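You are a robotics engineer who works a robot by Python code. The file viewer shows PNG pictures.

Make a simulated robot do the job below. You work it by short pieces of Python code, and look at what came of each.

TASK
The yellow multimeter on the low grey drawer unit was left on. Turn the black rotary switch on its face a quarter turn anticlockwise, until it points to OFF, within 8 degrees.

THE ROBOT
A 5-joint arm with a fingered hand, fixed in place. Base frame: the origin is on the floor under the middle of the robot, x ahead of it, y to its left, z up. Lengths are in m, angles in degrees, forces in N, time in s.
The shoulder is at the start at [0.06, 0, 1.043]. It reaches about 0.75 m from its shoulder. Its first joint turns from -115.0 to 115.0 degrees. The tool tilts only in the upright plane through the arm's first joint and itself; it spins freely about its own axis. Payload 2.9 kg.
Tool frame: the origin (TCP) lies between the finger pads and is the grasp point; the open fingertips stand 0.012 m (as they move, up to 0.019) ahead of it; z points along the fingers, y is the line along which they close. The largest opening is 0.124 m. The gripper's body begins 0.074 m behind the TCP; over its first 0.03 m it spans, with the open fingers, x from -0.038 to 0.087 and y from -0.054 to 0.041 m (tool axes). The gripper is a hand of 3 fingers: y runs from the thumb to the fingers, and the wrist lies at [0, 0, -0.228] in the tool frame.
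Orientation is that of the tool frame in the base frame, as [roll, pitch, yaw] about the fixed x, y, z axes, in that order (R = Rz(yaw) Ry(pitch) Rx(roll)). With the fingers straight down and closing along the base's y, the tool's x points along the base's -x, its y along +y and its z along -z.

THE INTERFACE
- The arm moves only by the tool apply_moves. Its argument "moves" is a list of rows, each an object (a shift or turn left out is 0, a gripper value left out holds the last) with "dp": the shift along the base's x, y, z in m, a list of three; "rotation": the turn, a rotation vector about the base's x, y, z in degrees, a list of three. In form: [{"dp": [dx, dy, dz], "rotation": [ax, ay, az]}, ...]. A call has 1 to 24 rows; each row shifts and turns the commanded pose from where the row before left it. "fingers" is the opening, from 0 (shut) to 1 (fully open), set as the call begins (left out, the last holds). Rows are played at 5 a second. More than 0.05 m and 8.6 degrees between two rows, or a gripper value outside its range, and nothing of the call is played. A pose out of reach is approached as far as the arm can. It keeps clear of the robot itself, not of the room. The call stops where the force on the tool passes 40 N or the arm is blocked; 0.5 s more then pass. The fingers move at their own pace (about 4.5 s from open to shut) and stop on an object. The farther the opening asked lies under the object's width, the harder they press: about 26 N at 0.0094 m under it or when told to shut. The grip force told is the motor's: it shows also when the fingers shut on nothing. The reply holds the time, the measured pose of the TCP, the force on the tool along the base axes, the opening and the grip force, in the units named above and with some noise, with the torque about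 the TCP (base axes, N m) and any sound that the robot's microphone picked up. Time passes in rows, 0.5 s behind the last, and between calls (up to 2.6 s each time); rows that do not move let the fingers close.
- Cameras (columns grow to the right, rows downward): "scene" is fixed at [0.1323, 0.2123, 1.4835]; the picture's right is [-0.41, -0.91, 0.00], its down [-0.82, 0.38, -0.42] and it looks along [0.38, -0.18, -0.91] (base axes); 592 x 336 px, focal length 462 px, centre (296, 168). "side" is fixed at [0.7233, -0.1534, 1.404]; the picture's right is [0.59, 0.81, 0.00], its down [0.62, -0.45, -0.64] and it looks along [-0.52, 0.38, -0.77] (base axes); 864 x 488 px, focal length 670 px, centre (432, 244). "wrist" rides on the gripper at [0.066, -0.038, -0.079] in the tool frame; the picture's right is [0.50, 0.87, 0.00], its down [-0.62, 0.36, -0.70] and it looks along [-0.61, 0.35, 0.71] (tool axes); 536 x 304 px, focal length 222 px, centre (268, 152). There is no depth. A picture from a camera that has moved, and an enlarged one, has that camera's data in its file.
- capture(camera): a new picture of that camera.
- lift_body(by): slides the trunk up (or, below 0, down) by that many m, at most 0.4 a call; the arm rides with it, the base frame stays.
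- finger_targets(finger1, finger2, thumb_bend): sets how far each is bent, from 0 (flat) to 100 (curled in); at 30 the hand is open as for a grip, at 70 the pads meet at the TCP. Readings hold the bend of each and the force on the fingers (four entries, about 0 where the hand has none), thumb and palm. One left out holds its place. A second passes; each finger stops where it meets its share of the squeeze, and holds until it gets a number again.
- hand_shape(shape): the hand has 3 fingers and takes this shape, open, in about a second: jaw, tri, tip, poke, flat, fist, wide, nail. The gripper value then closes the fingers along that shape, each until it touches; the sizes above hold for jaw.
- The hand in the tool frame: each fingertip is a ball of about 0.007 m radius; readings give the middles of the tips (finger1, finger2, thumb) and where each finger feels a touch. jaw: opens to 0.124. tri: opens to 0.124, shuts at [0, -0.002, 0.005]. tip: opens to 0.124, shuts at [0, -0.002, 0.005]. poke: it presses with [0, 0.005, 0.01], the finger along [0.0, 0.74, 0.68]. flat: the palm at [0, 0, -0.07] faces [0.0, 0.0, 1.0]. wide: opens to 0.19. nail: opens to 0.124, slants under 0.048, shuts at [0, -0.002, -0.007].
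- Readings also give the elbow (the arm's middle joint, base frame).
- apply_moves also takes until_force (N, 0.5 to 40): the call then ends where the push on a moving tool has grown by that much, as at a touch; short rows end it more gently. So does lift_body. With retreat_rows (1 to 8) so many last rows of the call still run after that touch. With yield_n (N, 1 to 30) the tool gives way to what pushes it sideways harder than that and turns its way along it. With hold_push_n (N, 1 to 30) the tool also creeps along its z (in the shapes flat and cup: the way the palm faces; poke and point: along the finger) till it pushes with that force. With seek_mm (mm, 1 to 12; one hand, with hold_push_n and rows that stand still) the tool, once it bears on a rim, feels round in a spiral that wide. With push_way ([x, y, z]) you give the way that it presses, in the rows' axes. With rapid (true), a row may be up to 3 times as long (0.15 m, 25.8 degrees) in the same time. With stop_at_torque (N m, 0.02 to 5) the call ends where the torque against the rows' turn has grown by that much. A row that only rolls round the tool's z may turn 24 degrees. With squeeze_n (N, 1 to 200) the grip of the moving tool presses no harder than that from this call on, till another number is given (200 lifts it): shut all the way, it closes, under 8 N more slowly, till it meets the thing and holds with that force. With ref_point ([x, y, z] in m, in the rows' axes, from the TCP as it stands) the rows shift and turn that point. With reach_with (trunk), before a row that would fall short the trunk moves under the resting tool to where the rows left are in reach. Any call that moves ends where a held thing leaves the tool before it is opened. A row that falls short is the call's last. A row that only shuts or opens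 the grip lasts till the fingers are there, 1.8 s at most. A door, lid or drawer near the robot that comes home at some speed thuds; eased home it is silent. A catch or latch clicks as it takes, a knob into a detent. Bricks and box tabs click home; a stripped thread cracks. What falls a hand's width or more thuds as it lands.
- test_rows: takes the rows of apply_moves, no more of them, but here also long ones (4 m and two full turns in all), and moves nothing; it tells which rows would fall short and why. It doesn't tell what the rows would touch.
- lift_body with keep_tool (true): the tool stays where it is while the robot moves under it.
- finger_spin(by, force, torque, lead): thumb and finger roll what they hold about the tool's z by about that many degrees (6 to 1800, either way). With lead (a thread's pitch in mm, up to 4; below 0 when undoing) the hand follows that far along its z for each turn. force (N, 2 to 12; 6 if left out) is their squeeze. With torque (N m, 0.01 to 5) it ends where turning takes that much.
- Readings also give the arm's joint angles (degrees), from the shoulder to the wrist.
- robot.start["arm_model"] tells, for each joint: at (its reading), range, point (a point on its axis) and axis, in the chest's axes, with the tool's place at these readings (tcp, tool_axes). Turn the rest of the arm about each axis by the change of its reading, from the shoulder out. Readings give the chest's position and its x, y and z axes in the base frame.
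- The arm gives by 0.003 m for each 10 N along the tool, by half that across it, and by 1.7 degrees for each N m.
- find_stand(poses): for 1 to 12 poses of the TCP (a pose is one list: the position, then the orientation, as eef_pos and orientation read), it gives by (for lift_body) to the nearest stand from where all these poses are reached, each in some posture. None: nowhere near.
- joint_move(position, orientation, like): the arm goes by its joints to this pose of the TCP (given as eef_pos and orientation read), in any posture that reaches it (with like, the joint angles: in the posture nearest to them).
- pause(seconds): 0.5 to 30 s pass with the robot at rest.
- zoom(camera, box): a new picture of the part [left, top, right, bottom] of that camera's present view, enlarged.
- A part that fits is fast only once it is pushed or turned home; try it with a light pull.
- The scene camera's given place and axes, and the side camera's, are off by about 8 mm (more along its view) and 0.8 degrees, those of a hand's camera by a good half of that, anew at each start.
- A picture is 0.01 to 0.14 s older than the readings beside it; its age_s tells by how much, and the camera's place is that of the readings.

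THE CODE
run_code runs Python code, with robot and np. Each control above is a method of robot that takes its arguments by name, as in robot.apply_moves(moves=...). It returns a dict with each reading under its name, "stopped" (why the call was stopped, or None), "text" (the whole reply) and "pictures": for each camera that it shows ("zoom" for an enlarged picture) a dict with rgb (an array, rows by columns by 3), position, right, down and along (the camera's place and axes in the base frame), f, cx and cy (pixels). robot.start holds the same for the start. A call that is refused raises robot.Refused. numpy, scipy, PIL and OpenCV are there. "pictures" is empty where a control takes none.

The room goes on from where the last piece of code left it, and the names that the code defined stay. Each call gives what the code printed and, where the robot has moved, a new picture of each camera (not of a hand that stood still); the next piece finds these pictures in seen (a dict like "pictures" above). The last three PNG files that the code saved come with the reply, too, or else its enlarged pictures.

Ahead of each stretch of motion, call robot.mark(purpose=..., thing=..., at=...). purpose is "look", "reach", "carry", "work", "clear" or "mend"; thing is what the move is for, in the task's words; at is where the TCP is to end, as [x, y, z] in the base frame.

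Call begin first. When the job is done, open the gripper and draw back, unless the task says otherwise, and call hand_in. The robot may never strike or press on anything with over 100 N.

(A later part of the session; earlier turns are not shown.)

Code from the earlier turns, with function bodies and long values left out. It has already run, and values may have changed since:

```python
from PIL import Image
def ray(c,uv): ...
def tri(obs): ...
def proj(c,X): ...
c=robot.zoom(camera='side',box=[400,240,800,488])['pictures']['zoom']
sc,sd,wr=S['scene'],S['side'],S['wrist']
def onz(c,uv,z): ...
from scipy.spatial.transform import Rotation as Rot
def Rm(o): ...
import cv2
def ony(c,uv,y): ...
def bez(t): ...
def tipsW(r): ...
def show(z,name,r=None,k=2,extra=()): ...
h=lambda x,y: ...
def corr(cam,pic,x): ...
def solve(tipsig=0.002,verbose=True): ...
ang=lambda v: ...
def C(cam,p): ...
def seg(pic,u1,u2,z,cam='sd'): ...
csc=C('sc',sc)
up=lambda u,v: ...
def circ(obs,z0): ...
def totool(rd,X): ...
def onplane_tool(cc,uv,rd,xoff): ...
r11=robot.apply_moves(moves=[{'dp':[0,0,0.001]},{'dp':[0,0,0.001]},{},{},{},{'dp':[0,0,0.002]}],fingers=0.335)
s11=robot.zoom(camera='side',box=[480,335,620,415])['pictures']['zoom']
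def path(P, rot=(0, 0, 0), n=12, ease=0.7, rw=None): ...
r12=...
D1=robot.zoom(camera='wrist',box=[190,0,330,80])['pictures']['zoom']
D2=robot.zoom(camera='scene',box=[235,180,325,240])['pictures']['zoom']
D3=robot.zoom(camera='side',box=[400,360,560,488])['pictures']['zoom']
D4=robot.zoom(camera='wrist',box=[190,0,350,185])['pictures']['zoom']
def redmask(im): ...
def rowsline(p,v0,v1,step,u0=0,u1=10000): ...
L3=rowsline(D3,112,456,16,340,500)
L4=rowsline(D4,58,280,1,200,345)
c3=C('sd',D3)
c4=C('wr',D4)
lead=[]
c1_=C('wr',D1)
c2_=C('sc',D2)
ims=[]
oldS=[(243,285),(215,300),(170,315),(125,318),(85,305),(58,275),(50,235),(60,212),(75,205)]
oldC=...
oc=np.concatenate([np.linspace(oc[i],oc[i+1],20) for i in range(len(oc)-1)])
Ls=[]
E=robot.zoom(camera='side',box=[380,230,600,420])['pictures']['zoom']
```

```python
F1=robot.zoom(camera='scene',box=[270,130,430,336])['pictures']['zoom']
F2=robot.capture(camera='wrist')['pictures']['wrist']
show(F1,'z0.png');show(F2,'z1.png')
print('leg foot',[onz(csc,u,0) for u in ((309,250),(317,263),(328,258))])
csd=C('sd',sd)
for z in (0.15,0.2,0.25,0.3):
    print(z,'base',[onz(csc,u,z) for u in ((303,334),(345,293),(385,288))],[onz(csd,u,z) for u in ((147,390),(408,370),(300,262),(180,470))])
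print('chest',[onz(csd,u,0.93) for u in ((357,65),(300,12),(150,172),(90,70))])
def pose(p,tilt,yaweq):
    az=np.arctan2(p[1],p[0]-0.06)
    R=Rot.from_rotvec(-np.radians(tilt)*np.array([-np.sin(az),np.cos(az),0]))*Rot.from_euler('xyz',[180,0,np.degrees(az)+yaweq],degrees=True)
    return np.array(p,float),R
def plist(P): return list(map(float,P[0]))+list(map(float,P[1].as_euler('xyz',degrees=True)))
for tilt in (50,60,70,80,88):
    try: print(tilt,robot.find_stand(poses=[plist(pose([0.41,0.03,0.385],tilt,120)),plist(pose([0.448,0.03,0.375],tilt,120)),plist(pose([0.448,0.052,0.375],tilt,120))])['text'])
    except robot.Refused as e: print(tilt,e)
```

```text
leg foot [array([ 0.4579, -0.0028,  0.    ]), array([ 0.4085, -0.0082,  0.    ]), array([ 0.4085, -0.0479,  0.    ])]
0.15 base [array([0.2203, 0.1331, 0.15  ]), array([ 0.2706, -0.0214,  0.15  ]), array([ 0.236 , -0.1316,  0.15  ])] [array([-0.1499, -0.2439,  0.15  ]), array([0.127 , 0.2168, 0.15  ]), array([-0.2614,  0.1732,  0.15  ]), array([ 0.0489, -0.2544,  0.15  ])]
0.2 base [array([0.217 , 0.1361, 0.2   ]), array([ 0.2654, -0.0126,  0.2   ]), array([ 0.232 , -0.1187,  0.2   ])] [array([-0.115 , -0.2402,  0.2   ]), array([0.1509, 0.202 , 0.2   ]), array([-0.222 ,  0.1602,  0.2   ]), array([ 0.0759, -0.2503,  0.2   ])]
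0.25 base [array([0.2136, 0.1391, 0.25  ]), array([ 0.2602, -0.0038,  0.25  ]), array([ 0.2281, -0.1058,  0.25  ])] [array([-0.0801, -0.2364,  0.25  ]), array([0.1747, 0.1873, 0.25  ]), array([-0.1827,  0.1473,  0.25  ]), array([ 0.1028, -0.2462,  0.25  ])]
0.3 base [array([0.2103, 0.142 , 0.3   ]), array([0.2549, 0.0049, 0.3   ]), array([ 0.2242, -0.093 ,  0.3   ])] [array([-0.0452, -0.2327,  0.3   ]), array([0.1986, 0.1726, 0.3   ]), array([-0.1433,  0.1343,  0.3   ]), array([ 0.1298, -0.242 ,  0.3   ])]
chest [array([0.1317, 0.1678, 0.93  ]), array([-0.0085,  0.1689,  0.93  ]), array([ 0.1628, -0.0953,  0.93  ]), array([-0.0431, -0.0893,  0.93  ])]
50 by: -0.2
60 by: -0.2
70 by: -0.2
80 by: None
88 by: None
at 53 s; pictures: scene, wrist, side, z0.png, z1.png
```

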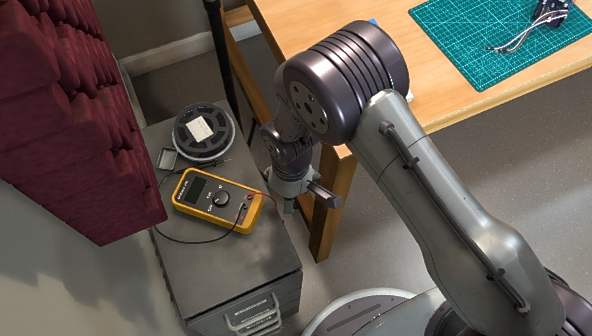

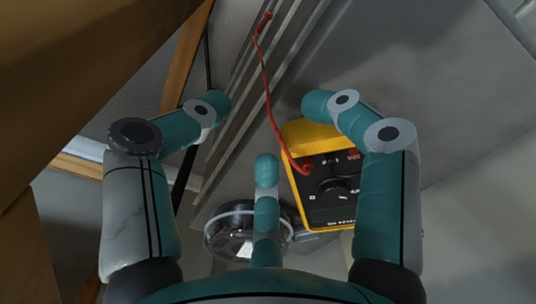

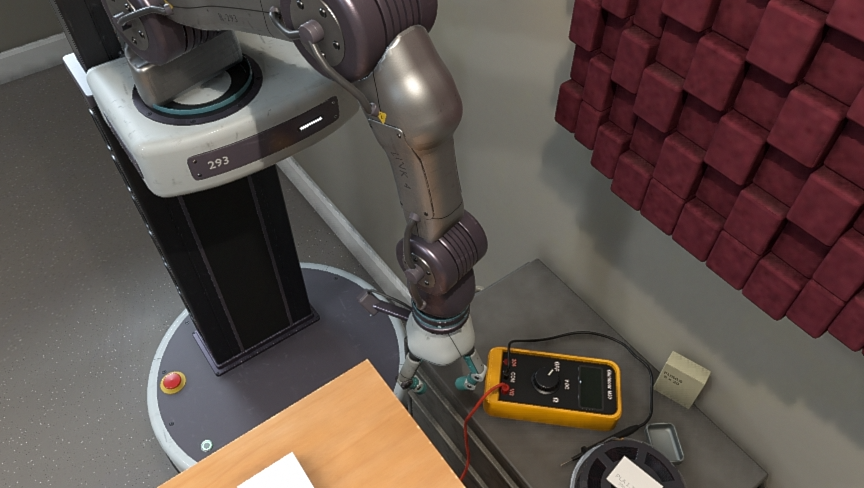

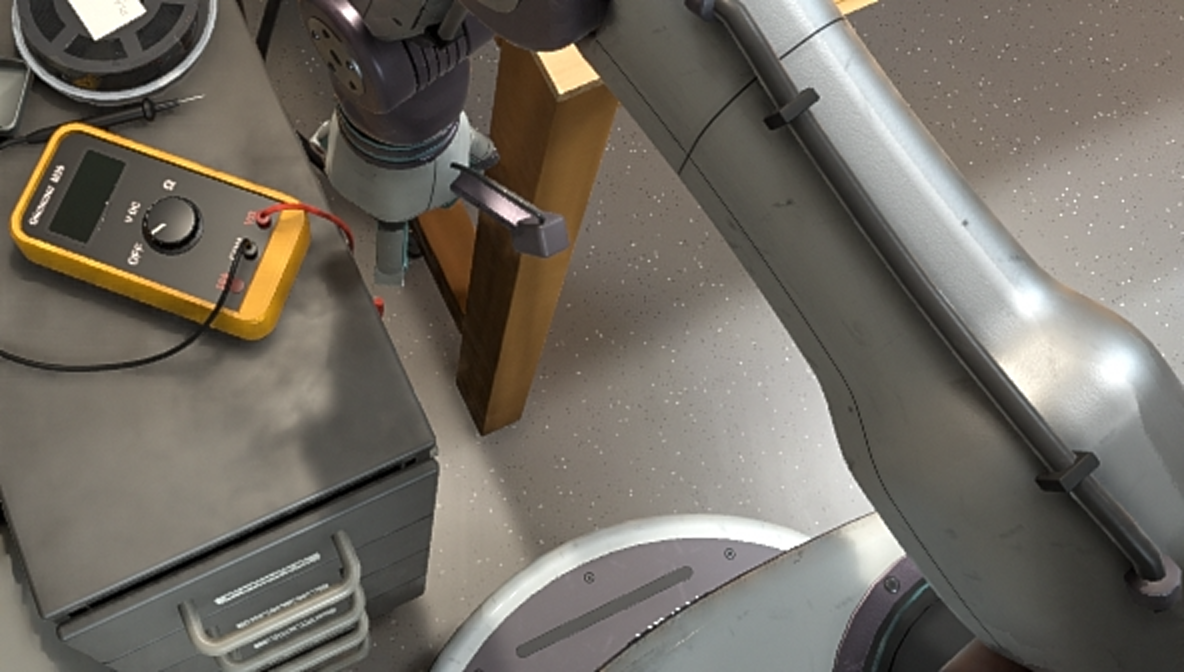

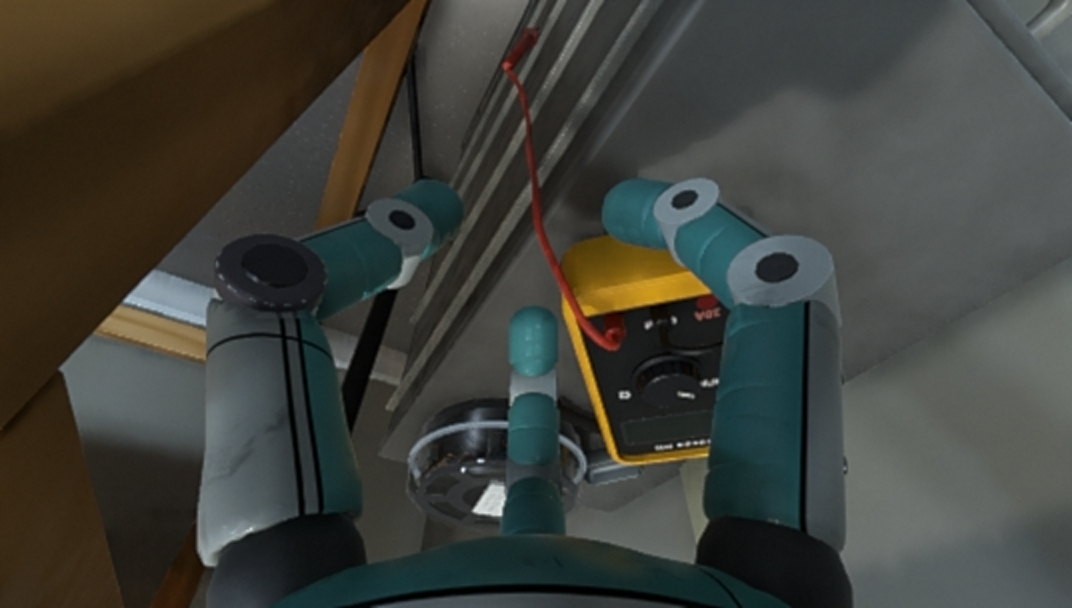

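```python
G1=robot.zoom(camera='side',box=[400,380,520,470])['pictures']['zoom']
G2=robot.zoom(camera='wrist',box=[200,0,340,90])['pictures']['zoom']
def drawlines(pic,cam,lines,k,name):
    cc=C(cam,pic);im=cv2.resize(pic['rgb'],None,fx=k,fy=k,interpolation=cv2.INTER_CUBIC)
    for p,q,col in lines:
        for X in np.linspace(p,q,80):
            if (X-cc['position'])@cc['along']<0.02: continue
            u=(proj(cc,X)+.5)*k-.5
            if abs(u).max()<5000: cv2.circle(im,(int(round(u[0])),int(round(u[1]))),1,col,-1)
    Image.fromarray(im).save(name)
def xline(o1,o2):
    # line parallel to x seen in two views -> (y,z)
    (p,d),(q,e)=ray(*o1),ray(*o2)
    t=np.linalg.solve(np.array([d[1:],-e[1:]]).T,q[1:]-p[1:]);return p[1:]+t[0]*d[1:]
ra1=xline((c3,(300,172)),(c1_,h(775,360)));ra2=xline((c3,(300,303)),(c1_,h(610,340)))
print(ra1,ra2)
ln=[([0.3,*ra],[0.7,*ra],(0,255,255)) for ra in (ra1,ra2,2*ra2-ra1,3*ra2-2*ra1)]
drawlines(G1,'sd',ln,1.3,'z0.png');drawlines(G2,'wr',ln,2,'z1.png')
drawlines(F2,'wr',[([0.455,-0.005,0],[0.455,-0.005,0.75],(0,255,255)),([0.41,-0.005,0],[0.41,-0.005,0.75],(0,255,0))],2,'z2.png')
cF1=C('sc',F1);cF2=C('wr',F2)
def zline(o1,o2):
    (p,d),(q,e)=ray(*o1),ray(*o2)
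    t=np.linalg.solve(np.array([d[:2],-e[:2]]).T,q[:2]-p[:2]);return p[:2]+t[0]*d[:2]
print('leg far edge',zline((cF1,h(468,300)),(cF2,h(240,168))),zline((cF1,h(490,150)),(cF2,h(100,315))),[onz(cF1,h(*u),0) for u in ((456,385),(482,436),(522,421))])
for i in range(14):
    q=robot.zoom(camera='wrist',box=[225,0,295,60])['pictures']['zoom'];f=q['rgb'].astype(int)
    m=(f[...,0]>170)&(f[...,1]>65)&(f[...,0]>1.6*f[...,1])
    m=cv2.erode(m.astype(np.uint8),np.ones((7,7),np.uint8));vs,us=np.nonzero(m)
    if len(us): print(onz(C('wr',q),(np.median(us),np.median(vs)),0.404),len(us))
```

```text
[0.1061 0.5617] [0.1048 0.4596]
leg far edge [ 0.4704 -0.0068] [ 0.4605 -0.0014] [array([ 0.4655, -0.0034,  0.    ]), array([ 0.4082, -0.005 ,  0.    ]), array([ 0.4053, -0.0478,  0.    ])]
[0.4515 0.0757 0.404 ] 35
[0.4501 0.0806 0.404 ] 80
[0.4492 0.0832 0.404 ] 50
[0.4524 0.0852 0.404 ] 73
[0.4532 0.0838 0.404 ] 63
[0.4498 0.0735 0.404 ] 18
[0.4537 0.0742 0.404 ] 8
[0.4532 0.077  0.404 ] 79
at 58 s; pictures: z0.png, z1.png, z2.png
```

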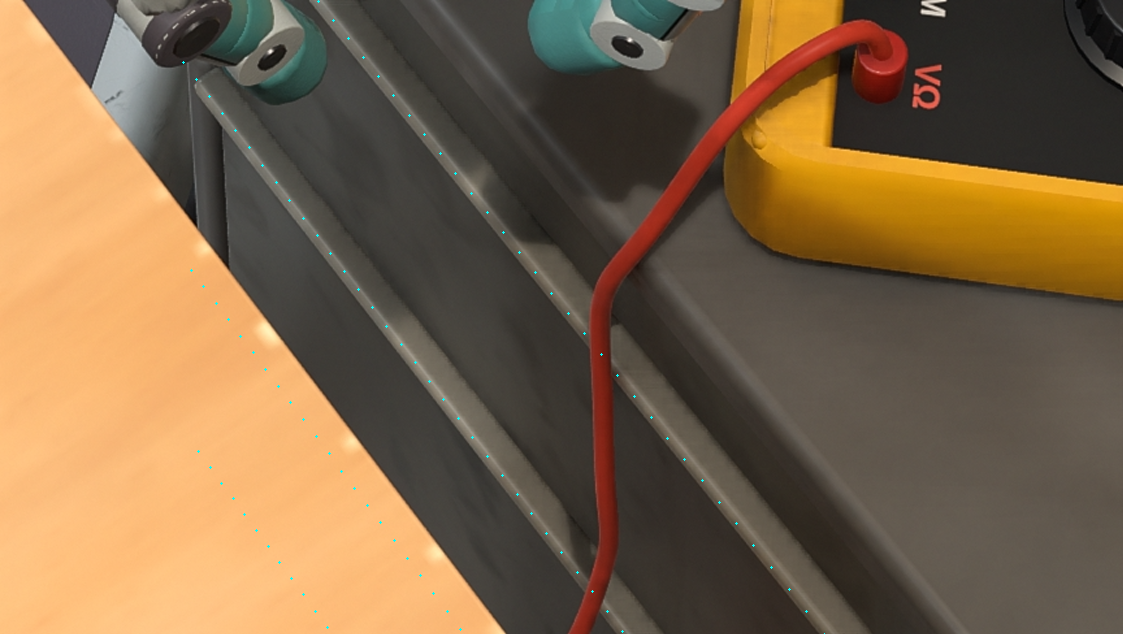

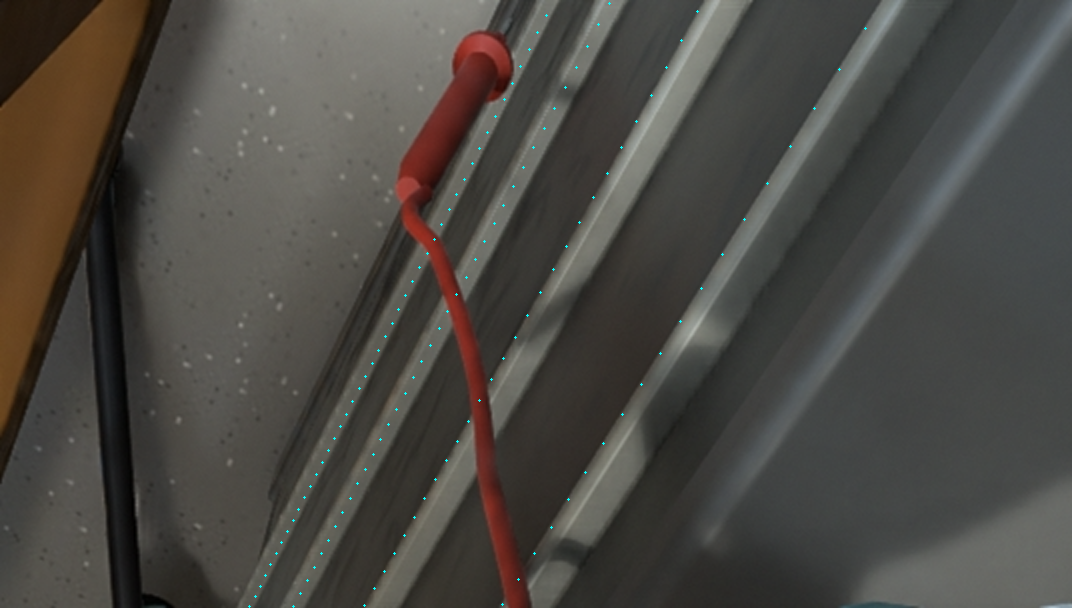

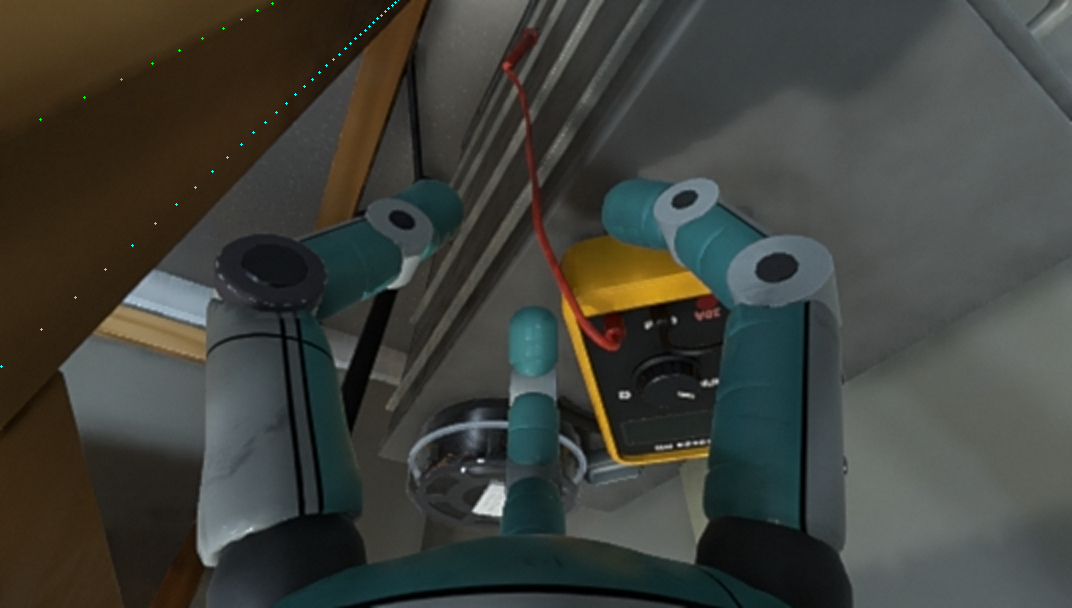

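```python
L1,L2=0.2956,0.2285
def ik(p,tilt,zs):
    az=np.arctan2(p[1],p[0]-0.06);er=np.array([np.cos(az),np.sin(az),0]);ez=np.array([0,0,1.]);et=np.cross(ez,er)
    rr=np.hypot(p[0]-0.06,p[1])-0.228*np.sin(np.radians(tilt));zz=p[2]+0.228*np.cos(np.radians(tilt))-zs
    D=np.hypot(rr,zz)
    if D>L1+L2: return None
    a1=np.arctan2(rr,zz)-np.arccos((L1*L1+D*D-L2*L2)/(2*L1*D))
    sh=np.array([0.06,0,zs]);el=sh+L1*(np.sin(a1)*er+np.cos(a1)*ez);w=sh+rr*er+zz*ez
    a2=np.arctan2((w-el)@er,(w-el)[2])%(2*np.pi)
    j2=np.degrees(a1)-6.4;j4=np.degrees(a2)+8.3-j2;j6=180-tilt-j2-j4
    return dict(el=el,w=w,er=er,et=et,j=(round(j2),round(j4),round(j6)),D=D)
BOX={'desk':([0.40,-1,0.70],[1.2,0.0,0.80]),'leg':([0.405,-0.05,0],[0.465,-0.002,0.75]),'unit':([0.295,0.106,0],[0.72,0.35,0.608]),
     'handles':([0.26,0.16,0.1],[0.3,0.3,0.58]),'foam':([0.355,0.272,0.945],[1.2,0.4,1.6]),'wall':([-1,0.355,0],[2,0.5,2])}
def dbox(X,b): 
    q=np.maximum(np.array(b[0])-X,X-np.array(b[1]));return np.linalg.norm(np.maximum(q,0))+min(q.max(),0)
def spheres(p,tilt,ye,zs,r):
    K=ik(p,tilt,zs);P,R=pose(p,tilt,ye);out=[]
    for nm,cen,rad,hw in (('elbow',K['el'],0.05,0.055),('wrist',K['w'],0.035,0.05)):
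        for t in np.linspace(0,2*np.pi,16,endpoint=False):
            for k in (-1,-.5,0,.5,1): out.append((nm,cen+rad*(np.cos(t)*K['er']+np.sin(t)*np.array([0,0,1]))+k*hw*K['et'],0))
    for t in np.linspace(0,1,8): out.append(('fore',K['el']*(1-t)+K['w']*t,0.055 if t<0.7 else 0.04))
    for z in np.linspace(-0.2,-0.09,6): out.append(('body',P+R.apply([0,0,z]),0.041))
    rd=np.interp(r,[.007,.0215,.032,.069],[.017,.030,.040,.065]);rm=np.interp(r,[.007,.0215,.032,.05,.069],[.038,.046,.052,.056,.055])
    for i,an in enumerate((30,150,270)):
        u=np.array([np.cos(np.radians(an)),np.sin(np.radians(an)),0])
        for rr,zz,ra in ((r,.0065,.0075),(rd,-.009,.0085),(rm,-.033,.0095)): out.append((f'f{i+1}',P+R.apply(u*rr+[0,0,zz]),ra))
    out.append(('cam',P+R.apply([0.072,-0.042,-0.087]),0.02))
    return out,K
def check(p,tilt,ye,zs,r,n=3):
    sp,K=spheres(np.array(p),tilt,ye,zs,r);best={}
    for nm,X,ra in sp:
        for b in BOX:
            dd=dbox(X,BOX[b])-ra
            if dd<best.get((nm,b),9): best[(nm,b)]=dd
    return K['j'],[(k[0]+'-'+k[1],round(float(v),3)) for k,v in sorted(best.items(),key=lambda t:t[1])[:n]]
from scipy.interpolate import PchipInterpolator
def spline(keys,n,ease=0.6):
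    keys=np.array(keys,float);dd=np.diff(keys,axis=0)
    sd_=np.concatenate([[0],np.cumsum(np.maximum(np.linalg.norm(dd[:,:3],axis=1)/0.025,np.hypot(dd[:,3],dd[:,4])/7))])
    u=np.linspace(0,1,n+1);t=u*u*(3-2*u)*ease+(1-ease)*u
    return PchipInterpolator(sd_,keys)(t*sd_[-1])
def torows(Q):
    PS=[pose(q[:3],q[3],q[4]) for q in Q]
    return [{'dp':list(map(float,PS[i+1][0]-PS[i][0])),'rotation':list(map(float,(PS[i+1][1]*PS[i][1].inv()).as_rotvec(degrees=True)))} for i in range(len(Q)-1)]
def state(rd):
    p=np.array(rd['eef_pos']);R=Rot.from_euler('xyz',rd['orientation'],degrees=True);az=np.arctan2(p[1],p[0]-0.06)
    z=R.apply([0,0,1]);tilt=np.degrees(np.arctan2(z[0]*np.cos(az)+z[1]*np.sin(az),-z[2]))
    dR=pose(p,tilt,90)[1].inv()*R
    return [*p,tilt,90-dR.as_rotvec(degrees=True)[2]]
q0=state(r12);print(q0)
Q=spline([q0,[0.365,0.06,0.695,8,140],[0.355,0.032,0.66,22,122],[0.37,0.03,0.59,42,120],[0.385,0.032,0.54,55,120]],20)
for q in Q: print(q.round(3),check(q[:3],q[3],q[4],1.043,0.05))
for dz in (-0.05,-0.1,-0.13): print(check(Q[-1][:3]+[0,0,dz],55,120,1.043+dz,0.05))
for q in ([0.41,0.038,0.395,62],[0.43,0.042,0.39,66],[0.449,0.044,0.386,68]): print(q,check(q[:3],q[3],120,0.913,0.05,5))
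print(check([0.449,0.056,0.386],68,120,0.913,0.016,5))
print(robot.test_rows(moves=torows(Q))['text'])
```

```text
[np.float64(0.412), np.float64(0.0855), np.float64(0.6972), np.float64(-0.24078194604930833), np.float64(166.6473767309265)]
[  0.412   0.086   0.697  -0.241 166.647] ((65, 102, 13), [('f3-desk', 0.02), ('f3-leg', 0.022), ('body-desk', 0.045)])
[  0.407   0.084   0.697   0.046 164.484] ((64, 104, 12), [('f3-desk', 0.018), ('f3-leg', 0.02), ('body-desk', 0.043)])
[  0.401   0.082   0.697   0.537 161.644] ((64, 107, 9), [('f3-desk', 0.017), ('f3-leg', 0.02), ('body-desk', 0.041)])
[  0.394   0.079   0.697   1.291 158.242] ((63, 110, 6), [('f3-desk', 0.018), ('f3-leg', 0.023), ('body-desk', 0.038)])
[  0.386   0.075   0.697   2.352 154.393] ((63, 113, 2), [('f3-desk', 0.025), ('f3-leg', 0.03), ('body-desk', 0.036)])
[  0.378   0.071   0.696   3.737 150.212] ((62, 117, -3), [('body-desk', 0.034), ('f3-desk', 0.034), ('f3-leg', 0.04)])
[  0.371   0.067   0.696   5.436 145.81 ] ((62, 121, -8), [('body-desk', 0.034), ('f3-desk', 0.044), ('body-leg', 0.046)])
[  0.366   0.062   0.695   7.401 141.294] ((62, 124, -14), [('body-desk', 0.034), ('body-leg', 0.045), ('f3-desk', 0.052)])
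[  0.362   0.055   0.693   9.707 136.469] ((63, 127, -20), [('body-desk', 0.033), ('f2-desk', 0.041), ('f2-leg', 0.043)])
[  0.359   0.047   0.687  12.676 131.061] ((65, 130, -28), [('f2-desk', 0.026), ('f2-leg', 0.028), ('body-desk', 0.034)])
[  0.357   0.039   0.677  16.213 126.096] ((69, 132, -37), [('f2-desk', 0.012), ('f2-leg', 0.014), ('body-desk', 0.036)])
[  0.355   0.033   0.665  20.159 122.714] ((73, 134, -47), [('f2-desk', 0.004), ('f2-leg', 0.008), ('body-desk', 0.04)])
[  0.356   0.031   0.652  24.52  121.499] ((79, 133, -57), [('f2-desk', 0.004), ('f2-leg', 0.007), ('f1-unit', 0.038)])
[  0.359   0.031   0.635  29.742 120.758] ((85, 131, -66), [('f2-leg', 0.005), ('f2-desk', 0.009), ('f1-unit', 0.025)])
[  0.364   0.03    0.615  35.169 120.259] ((93, 127, -75), [('f2-leg', 0.004), ('f1-unit', 0.018), ('f2-desk', 0.023)])
[  0.368   0.03    0.597  40.14  120.022] ((99, 122, -81), [('f2-leg', 0.002), ('f1-unit', 0.016), ('f2-desk', 0.039)])
[  0.372   0.03    0.582  44.285 120.   ] ((104, 116, -85), [('f2-leg', 0.001), ('f1-unit', 0.013), ('cam-unit', 0.04)])
[  0.376   0.03    0.568  47.844 120.   ] ((109, 111, -87), [('f2-leg', 0.001), ('f1-unit', 0.013), ('cam-unit', 0.037)])
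[  0.38    0.031   0.556  50.836 120.   ] ((113, 105, -89), [('f2-leg', 0.001), ('f1-unit', 0.012), ('cam-unit', 0.035)])
[  0.383   0.032   0.547  53.232 120.   ] ((116, 101, -90), [('f2-leg', 0.001), ('f1-unit', 0.012), ('cam-unit', 0.033)])
[  0.385   0.032   0.54   55.    120.   ] ((118, 97, -90), [('f2-leg', 0.001), ('f1-unit', 0.011), ('f3-leg', 0.03)])
((118, 97, -90), [('f2-leg', 0.001), ('f1-unit', 0.011), ('f3-leg', 0.03)])
((118, 97, -90), [('f2-leg', 0.001), ('f1-unit', 0.011), ('f3-leg', 0.03)])
((118, 97, -90), [('f2-leg', 0.001), ('f1-unit', 0.011), ('f3-leg', 0.03)])
[0.41, 0.038, 0.395, 62] ((125, 82, -89), [('f2-leg', 0.002), ('f1-unit', 0.006), ('f3-leg', 0.008), ('cam-unit', 0.019), ('body-unit', 0.036)])
[0.43, 0.042, 0.39, 66] ((128, 72, -86), [('f1-unit', 0.002), ('f2-leg', 0.006), ('f3-leg', 0.007), ('cam-unit', 0.015), ('body-leg', 0.025)])
[0.449, 0.044, 0.386, 68] ((130, 64, -82), [('f1-unit', 0.0), ('f3-leg', 0.003), ('f2-leg', 0.007), ('body-leg', 0.012), ('cam-unit', 0.013)])
((130, 64, -82), [('f1-unit', 0.002), ('cam-unit', 0.004), ('body-leg', 0.019), ('body-unit', 0.021), ('f3-leg', 0.021)])
every row is in reach
fingertips at the last pose, as now bent (base frame): [[0.386, 0.059, 0.539], [0.403, 0.019, 0.559], [0.376, 0.016, 0.52]]
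at 60 s; pictures: scene, wrist, side
```

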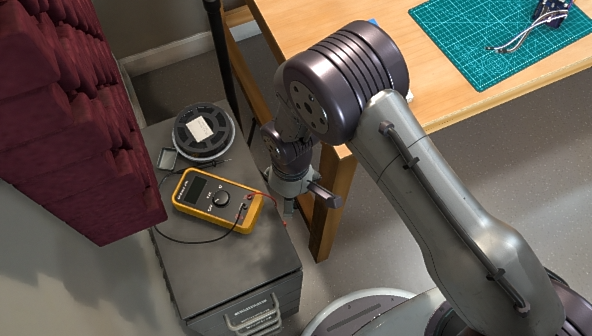

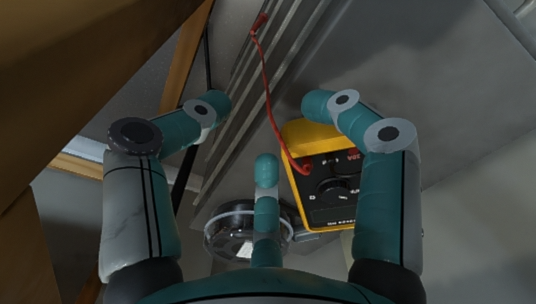

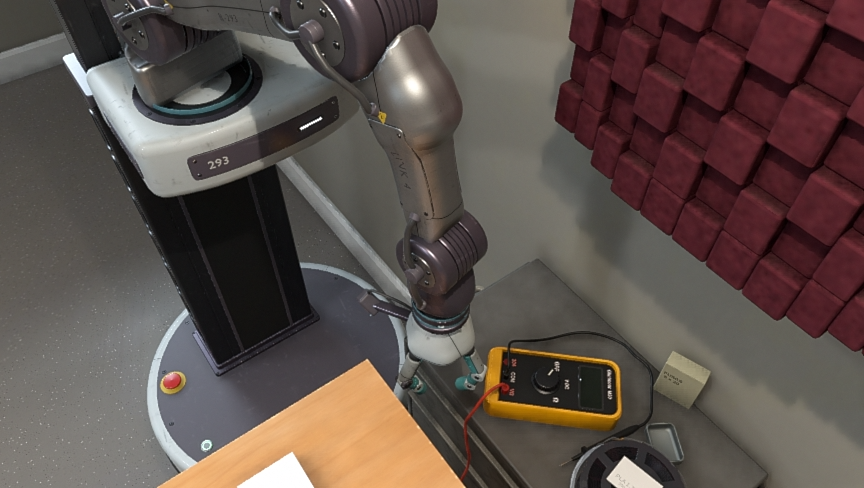

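```python
q0=[0.411,0.0855,0.698,0,166.6]
Q=spline([q0,[0.36,0.063,0.695,8,140],[0.35,0.04,0.66,22,122],[0.368,0.038,0.59,42,120],[0.397,0.039,0.535,58,120]],20)
print(min((check(q[:3],q[3],q[4],1.043,0.028,1)[1][0] for q in Q),key=lambda t:t[1]),check(Q[-1][:3]-[0,0,.14],58,120,0.903,0.028,5))
rows=torows(Q);t_=robot.test_rows(moves=rows)['text'];print(t_)
if t_.startswith('every row'):
    robot.mark(purpose='mend',thing='red test probe hanging over the edge',at=[0.397,0.039,0.395])
    r13=robot.apply_moves(moves=rows);print(r13['text'])
    if not r13['stopped'] and np.linalg.norm(r13['wrist_force'])<3:
        r14=robot.lift_body(by=-0.14);print(r14['text'])
```

```text
('f2-leg', 0.009) ((120, 91, -90), [('f2-leg', 0.009), ('f1-unit', 0.011), ('cam-unit', 0.021), ('f3-leg', 0.022), ('body-unit', 0.035)])
every row is in reach
fingertips at the last pose, as now bent (base frame): [[0.398, 0.066, 0.534], [0.416, 0.026, 0.554], [0.391, 0.023, 0.514]]
t: 67.9
eef_pos: [0.3959, 0.0385, 0.5356]
orientation: [125.9, 25.1, 113.6]
wrist_force: [-0.3, -0.8, -0.9]
wrist_torque: [-0.02, -0.02, -0.01]
finger_gap: 0.0416
finger_force: 0.3
shape: jaw
bend: [57.0, 57.0, 56.0]
finger forces: [0.1, 0.0, 0.0, 0.0, 0.0, 0.0]
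fingertips: [[0.0234, 0.0138, 0.004], [-0.0232, 0.0136, 0.0048], [-0.0003, -0.0272, 0.005]]
joint angles: [-6.4, 120.1, 0.0, 92.0, 0.0, -90.0, -30.0]
elbow: [0.2987, 0.0271, 0.8646]
joints allow a turn about the tool's z of: [200.0, -140.0]
trunk travel left (down, up): [-0.584, 0.406]
chest position: [0.0011, 0.0006, 1.0425]
chest axes: [[1.0, 0.0, -0.0005], [0.0, 1.0, -0.0013], [0.0005, 0.0013, 1.0]]
t: 70.3
eef_pos: [0.397, 0.0373, 0.3966]
orientation: [125.9, 25.3, 113.5]
wrist_force: [-0.1, -0.9, 0.3]
wrist_torque: [0.04, 0.03, 0.0]
finger_gap: 0.0416
finger_force: 0.0
shape: jaw
bend: [57.0, 57.0, 56.0]
finger forces: [0.0, 0.1, 0.0, 0.0, 0.1, 0.1]
fingertips: [[0.0234, 0.0138, 0.004], [-0.0232, 0.0136, 0.0048], [-0.0003, -0.0272, 0.005]]
joint angles: [-6.3, 120.1, 0.0, 92.0, 0.0, -90.1, -30.1]
elbow: [0.2977, 0.0249, 0.7272]
trunk travel left (down, up): [-0.444, 0.546]
chest position: [0.0004, 0.0014, 0.9019]
chest axes: [[1.0, 0.0, -0.0004], [0.0, 1.0, -0.0012], [0.0004, 0.0012, 1.0]]
at 70 s; pictures: scene, wrist, side
```

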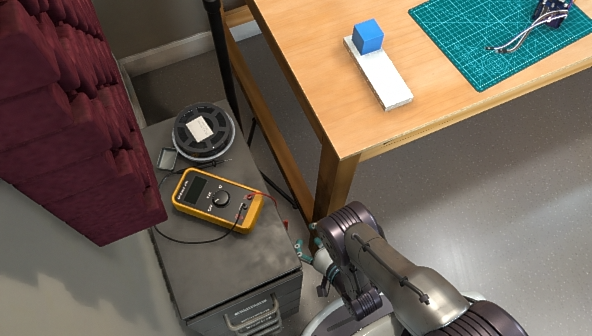

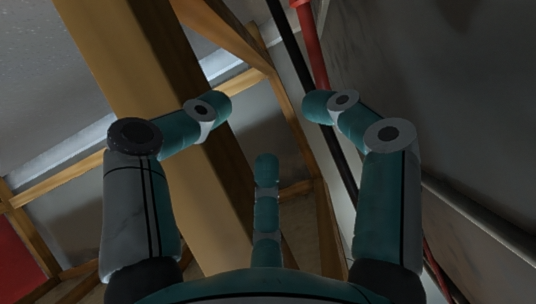

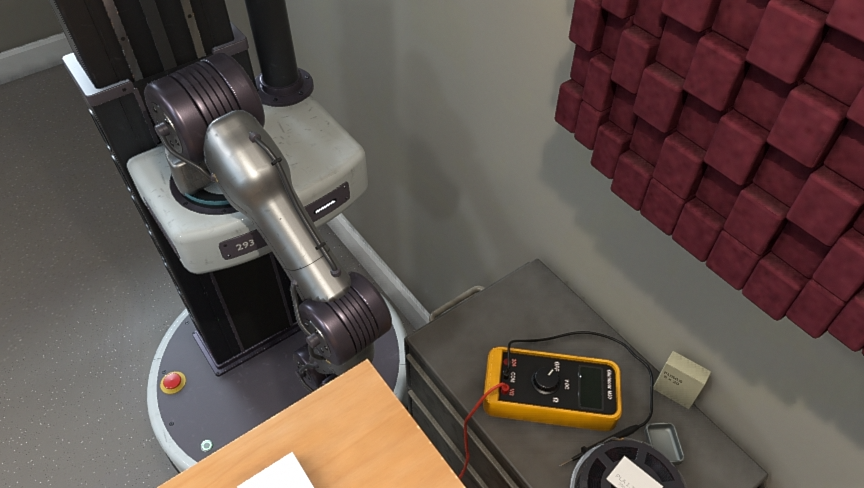

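```python
ims=[];ims2=[]
for i in range(4):
    H1=robot.zoom(camera='scene',box=[260,205,340,270])['pictures']['zoom']
    H2=robot.zoom(camera='wrist',box=[230,0,400,130])['pictures']['zoom']
    ex=[[0.452,0.080,z] for z in np.arange(0.32,0.41,0.01)]
    show(C('sc',H1),'t.png',r14,k=1,extra=ex);ims.append(np.array(Image.open('t.png')))
    show(C('wr',H2),'t.png',r14,k=1,extra=ex+[[xx,0.106,0.358] for xx in np.arange(0.38,0.6,0.01)]);ims2.append(np.array(Image.open('t.png')))
import os;os.remove('t.png')
Image.fromarray(np.vstack([np.hstack(ims[:2]),np.hstack(ims[2:])])).save('z0.png')
Image.fromarray(np.vstack([np.hstack(ims2[:2]),np.hstack(ims2[2:])])).save('z1.png')
H3=robot.capture(camera='wrist')['pictures']['wrist'];H3=dict(H3);H3['rgb']=(255*(H3['rgb']/255.)**0.55).astype(np.uint8)
drawlines(H3,'wr',[([0.3,0.106,z],[0.72,0.106,z],(0,255,255)) for z in (0.256,0.358,0.46,0.562)]+[([xx,-0.004,0.2],[xx,-0.004,0.75],(0,255,0)) for xx in (0.405,0.463)],2,'z2.png')
```

```text
at 75 s; pictures: z0.png, z1.png, z2.png
```

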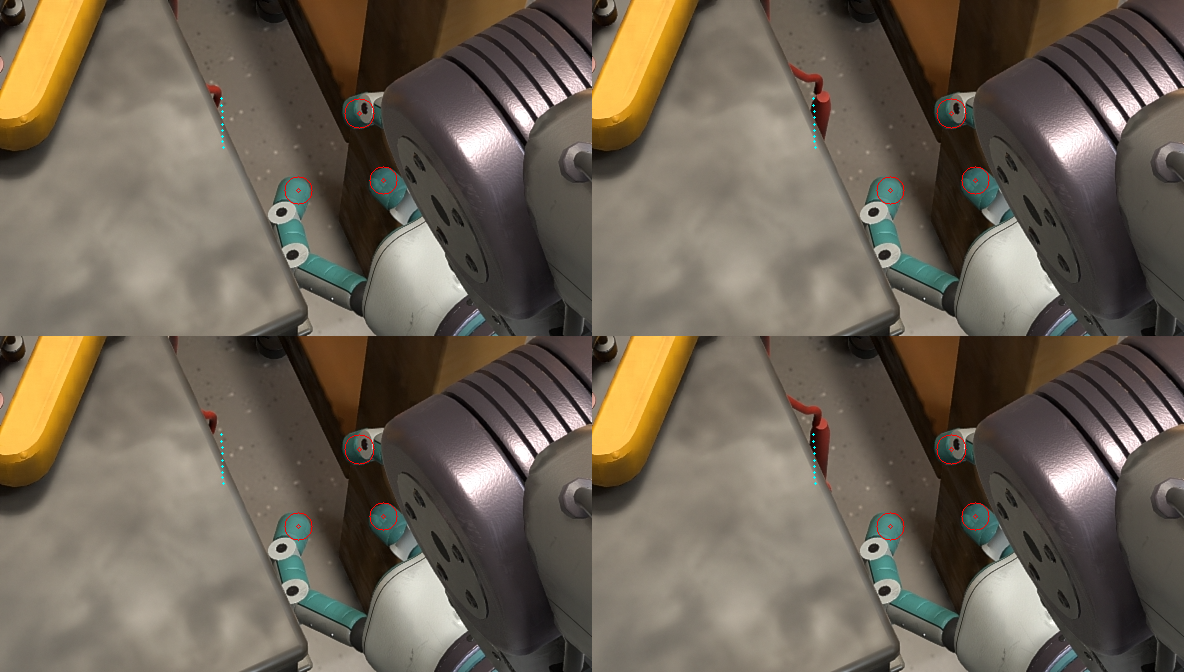

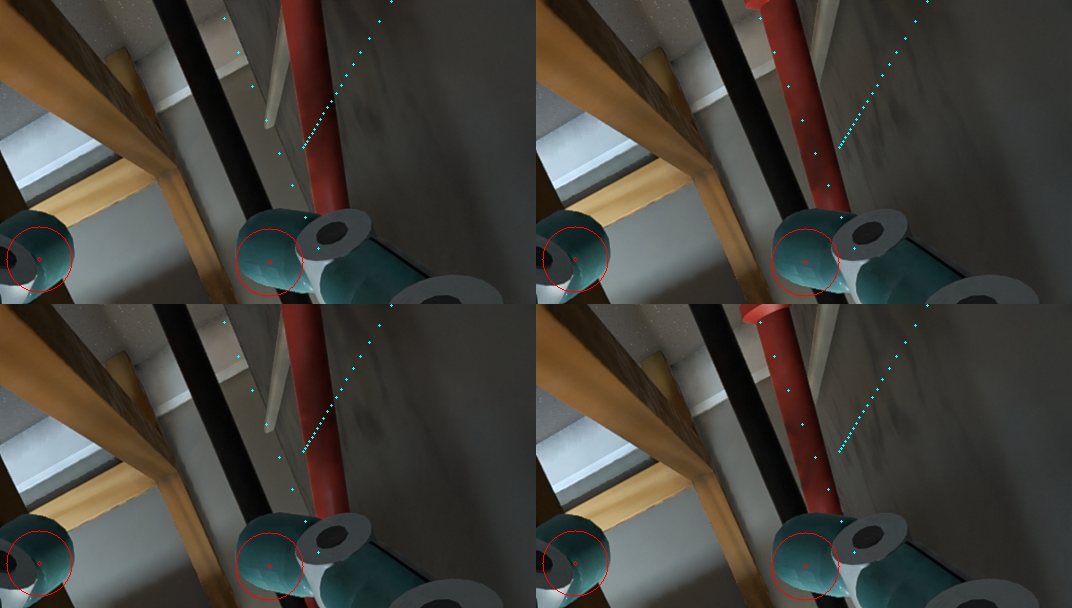

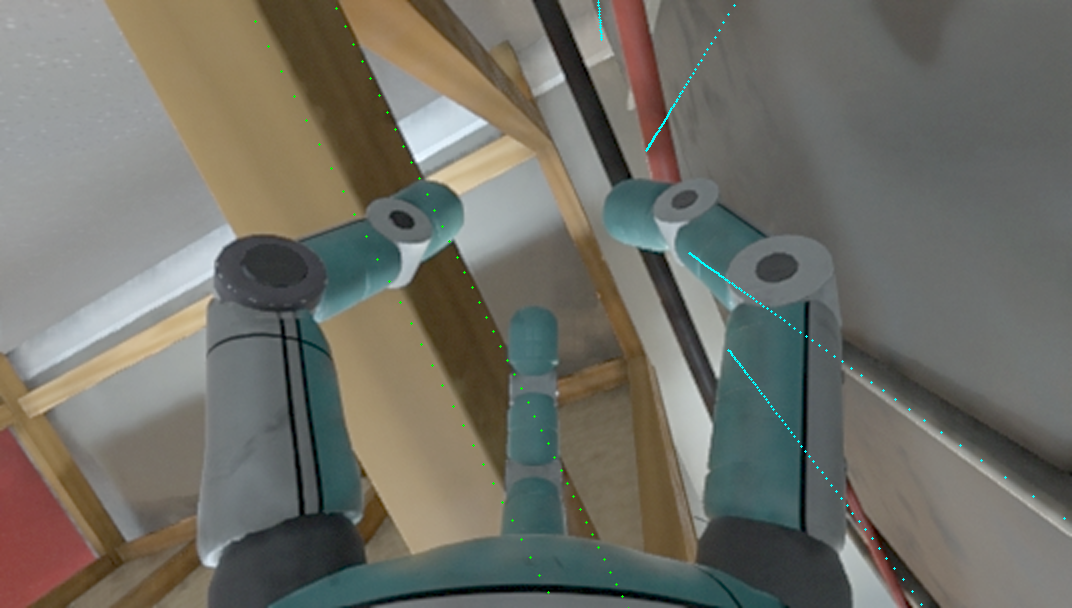

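```python
qa=[0.397,0.039,0.395,58,120]
for tl in (80,76,73,70):
    Q=spline([qa,[0.423,0.041,0.38,(58+tl)/2,120],[0.448,0.0435,0.369,tl,120]],9)
    t_=robot.test_rows(moves=torows(Q))['text'];print(tl,t_,check(Q[-1][:3],tl,120,0.902,0.055))
    if t_.startswith('every row'): break
if t_.startswith('every row'):
    robot.mark(purpose='mend',thing='red test probe hanging over the edge',at=[0.448,0.043,0.369])
    ra=robot.finger_targets(finger1=40,finger2=58,thumb_bend=58);print(ra['fingertips'],ra['finger forces'])
    r15=robot.apply_moves(moves=torows(Q),until_force=4);print(r15['text']);qb=Q[-1]
    H1=robot.zoom(camera='scene',box=[260,205,340,270])['pictures']['zoom']
    H2=robot.zoom(camera='wrist',box=[150,0,480,260])['pictures']['zoom']
    show(C('sc',H1),'z0.png',r15);show(C('wr',H2),'z1.png',r15);print(tipsW(r15))
```

```text
80 would fall short: row 2, 3, 4, 5, 6, 7, 8, 9 (row 2: the arm would meet the robot's body; short by 0.006 m and 2.0 degrees; the last pose is in reach with the trunk moved by -0.1 m; with reach_with the robot looks for a place from which the rows are in reach)
fingertips at the last pose, as now bent (base frame): [[0.45, 0.071, 0.369], [0.458, 0.031, 0.392], [0.45, 0.03, 0.346]] ((149, 28, -77), [('f1-unit', -0.0), ('f3-leg', 0.004), ('f2-leg', 0.006)])
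76 would fall short: row 2, 3, 4, 5, 6, 7, 8, 9 (row 2: the arm would meet the robot's body; short by 0.006 m and 2.0 degrees; the last pose is in reach with the trunk moved by -0.1 m; with reach_with the robot looks for a place from which the rows are in reach)
fingertips at the last pose, as now bent (base frame): [[0.45, 0.071, 0.369], [0.46, 0.032, 0.392], [0.448, 0.03, 0.346]] ((141, 44, -82), [('f1-unit', -0.0), ('f3-leg', 0.003), ('f2-leg', 0.006)])
73 would fall short: row 2, 3, 4, 5, 6, 7, 8, 9 (row 2: the arm would meet the robot's body; short by 0.006 m and 1.0 degrees; the last pose is in reach with the trunk moved by -0.1 m; with reach_with the robot looks for a place from which the rows are in reach)
fingertips at the last pose, as now bent (base frame): [[0.45, 0.072, 0.368], [0.461, 0.032, 0.391], [0.447, 0.03, 0.346]] ((137, 52, -82), [('f1-unit', -0.0), ('f3-leg', 0.003), ('f2-leg', 0.006)])
70 would fall short: row 2, 3, 4, 5, 6, 7, 8, 9 (row 2: the arm would meet the robot's body; short by 0.005 m and 1.0 degrees; the last pose is in reach with the trunk moved by -0.1 m; with reach_with the robot looks for a place from which the rows are in reach)
fingertips at the last pose, as now bent (base frame): [[0.45, 0.072, 0.368], [0.462, 0.032, 0.39], [0.446, 0.03, 0.346]] ((134, 58, -82), [('f1-unit', -0.0), ('f3-leg', 0.003), ('f2-leg', 0.007)])
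at 78 s; pictures: scene, wrist, side
```

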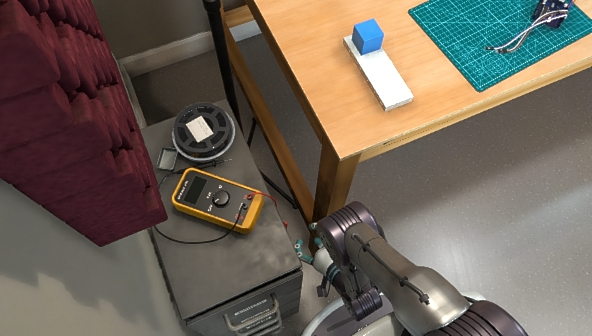

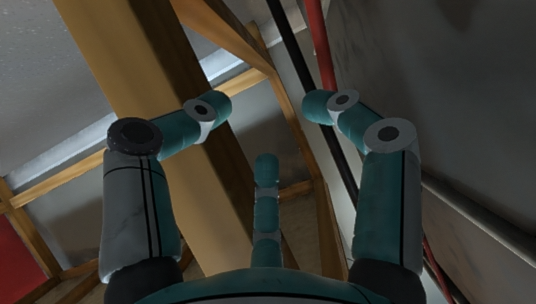

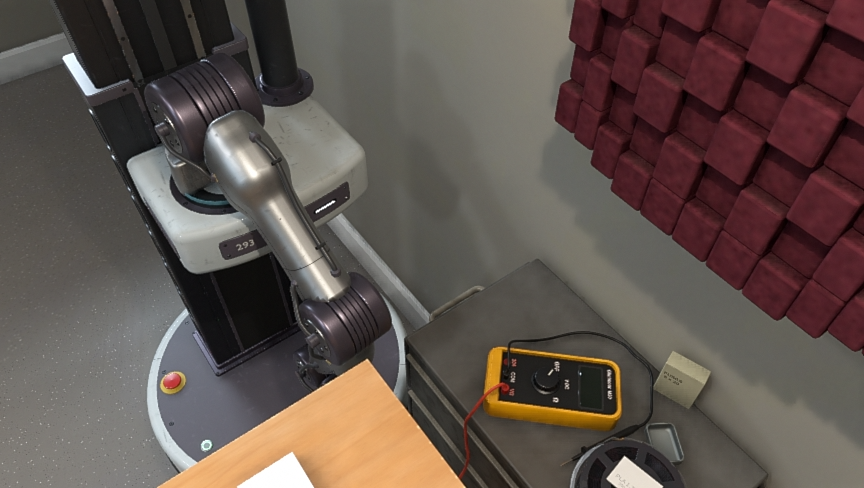

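```python
p,d=ray(csc,(335,208));el=np.array(r14['elbow']);et=np.array([-0.11,0.994,0]);n_=np.cross(d,et);n_/=np.linalg.norm(n_);Re=abs((el-p)@n_);print('elbow radius',Re)
print(ik(np.array([0.397,0.039,0.37]),58,0.81)['el'],check([0.397,0.039,0.37],58,120,0.81,0.028,5))
assert Re<0.062
robot.mark(purpose='mend',thing='red test probe hanging over the edge',at=[0.448,0.043,0.369])
rb=robot.lift_body(by=-0.026);print(rb['eef_pos'],rb['stopped'])
rb=robot.lift_body(by=-0.066,keep_tool=True);print(rb['text'])
qa=state(rb);print(qa)
for tl in (76,73,70):
    Q=spline([qa,[0.423,0.041,0.37,(58+tl)/2,120],[0.448,0.0425,0.369,tl,120]],9)
    t_=robot.test_rows(moves=torows(Q))['text'];print(tl,t_,check(Q[-1][:3],tl,120,0.81,0.055))
    if t_.startswith('every row'): break
if t_.startswith('every row') and not rb['stopped']:
    ra=robot.finger_targets(finger1=40,finger2=58,thumb_bend=58);print(ra['fingertips'],ra['finger forces'])
    r15=robot.apply_moves(moves=torows(Q),until_force=4);print(r15['text']);qb=Q[-1]
    H1=robot.zoom(camera='scene',box=[260,205,340,270])['pictures']['zoom']
    H2=robot.zoom(camera='wrist',box=[150,0,480,260])['pictures']['zoom']
    show(C('sc',H1),'z0.png',r15);show(C('wr',H2),'z1.png',r15);print(tipsW(r15))
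```

```text
elbow radius 0.047333550767983526
[0.3257 0.0308 0.6843] ((109, 112, -98), [('f2-leg', 0.009), ('f1-unit', 0.011), ('cam-unit', 0.021), ('elbow-desk', 0.022), ('f3-leg', 0.022)])
[0.3958, 0.0362, 0.3686] None
t: 80.5
eef_pos: [0.3961, 0.0366, 0.3684]
orientation: [126.0, 25.3, 113.5]
wrist_force: [1.0, -0.4, 0.3]
wrist_torque: [-0.01, -0.02, 0.01]
finger_gap: 0.0416
finger_force: 0.0
shape: jaw
bend: [57.0, 57.0, 56.0]
finger forces: [0.0, 0.0, 0.1, 0.0, 0.0, 0.0]
fingertips: [[0.0234, 0.0138, 0.004], [-0.0232, 0.0136, 0.0048], [-0.0003, -0.0272, 0.005]]
joint angles: [-6.4, 109.4, 0.0, 111.0, 0.0, -98.3, -30.1]
elbow: [0.3237, 0.029, 0.6858]
trunk travel left (down, up): [-0.352, 0.638]
chest position: [0.0006, 0.0001, 0.8133]
chest axes: [[1.0, 0.0, -0.0005], [0.0, 1.0, -0.0013], [0.0005, 0.0013, 1.0]]
[np.float64(0.3961), np.float64(0.0366), np.float64(0.3684), np.float64(57.899466680818875), np.float64(120.31628301349686)]
76 every row is in reach
fingertips at the last pose, as now bent (base frame): [[0.45, 0.073, 0.369], [0.461, 0.033, 0.392], [0.449, 0.031, 0.346]] ((119, 88, -103), [('f1-unit', 0.001), ('f3-leg', 0.003), ('f2-leg', 0.005)])
[[0.046, 0.0259, 0.0053], [-0.0232, 0.0136, 0.0048], [-0.0003, -0.0272, 0.005]] [0.1, 0.0, 0.0, 0.0, 0.0, 0.0]
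t: 85.1
eef_pos: [0.4488, 0.0436, 0.371]
orientation: [106.0, 28.8, 104.3]
wrist_force: [-0.5, 0.3, 0.2]
wrist_torque: [0.01, -0.01, -0.02]
finger_gap: 0.0558
finger_force: 0.1
shape: fingers
bend: [40.0, 57.0, 56.0]
finger forces: [0.1, 0.0, 0.0, 0.0, 0.0, 0.0]
fingertips: [[0.0457, 0.0274, 0.0047], [-0.0232, 0.0136, 0.0048], [-0.0003, -0.0272, 0.005]]
joint angles: [-6.5, 119.0, 0.0, 87.7, 0.0, -102.7, -29.7]
elbow: [0.2987, 0.0294, 0.6419]
joints allow a turn about the tool's z of: [200.0, -140.0]
trunk travel left (down, up): [-0.352, 0.638]
chest position: [0.0006, 0.0001, 0.8132]
chest axes: [[1.0, 0.0, -0.0005], [0.0, 1.0, -0.0013], [0.0005, 0.0013, 1.0]]
[array([0.4476, 0.0971, 0.3709]), array([0.4605, 0.0315, 0.3925]), array([0.4495, 0.0298, 0.347 ])]
at 85 s; pictures: scene, wrist, side, z0.png, z1.png
```

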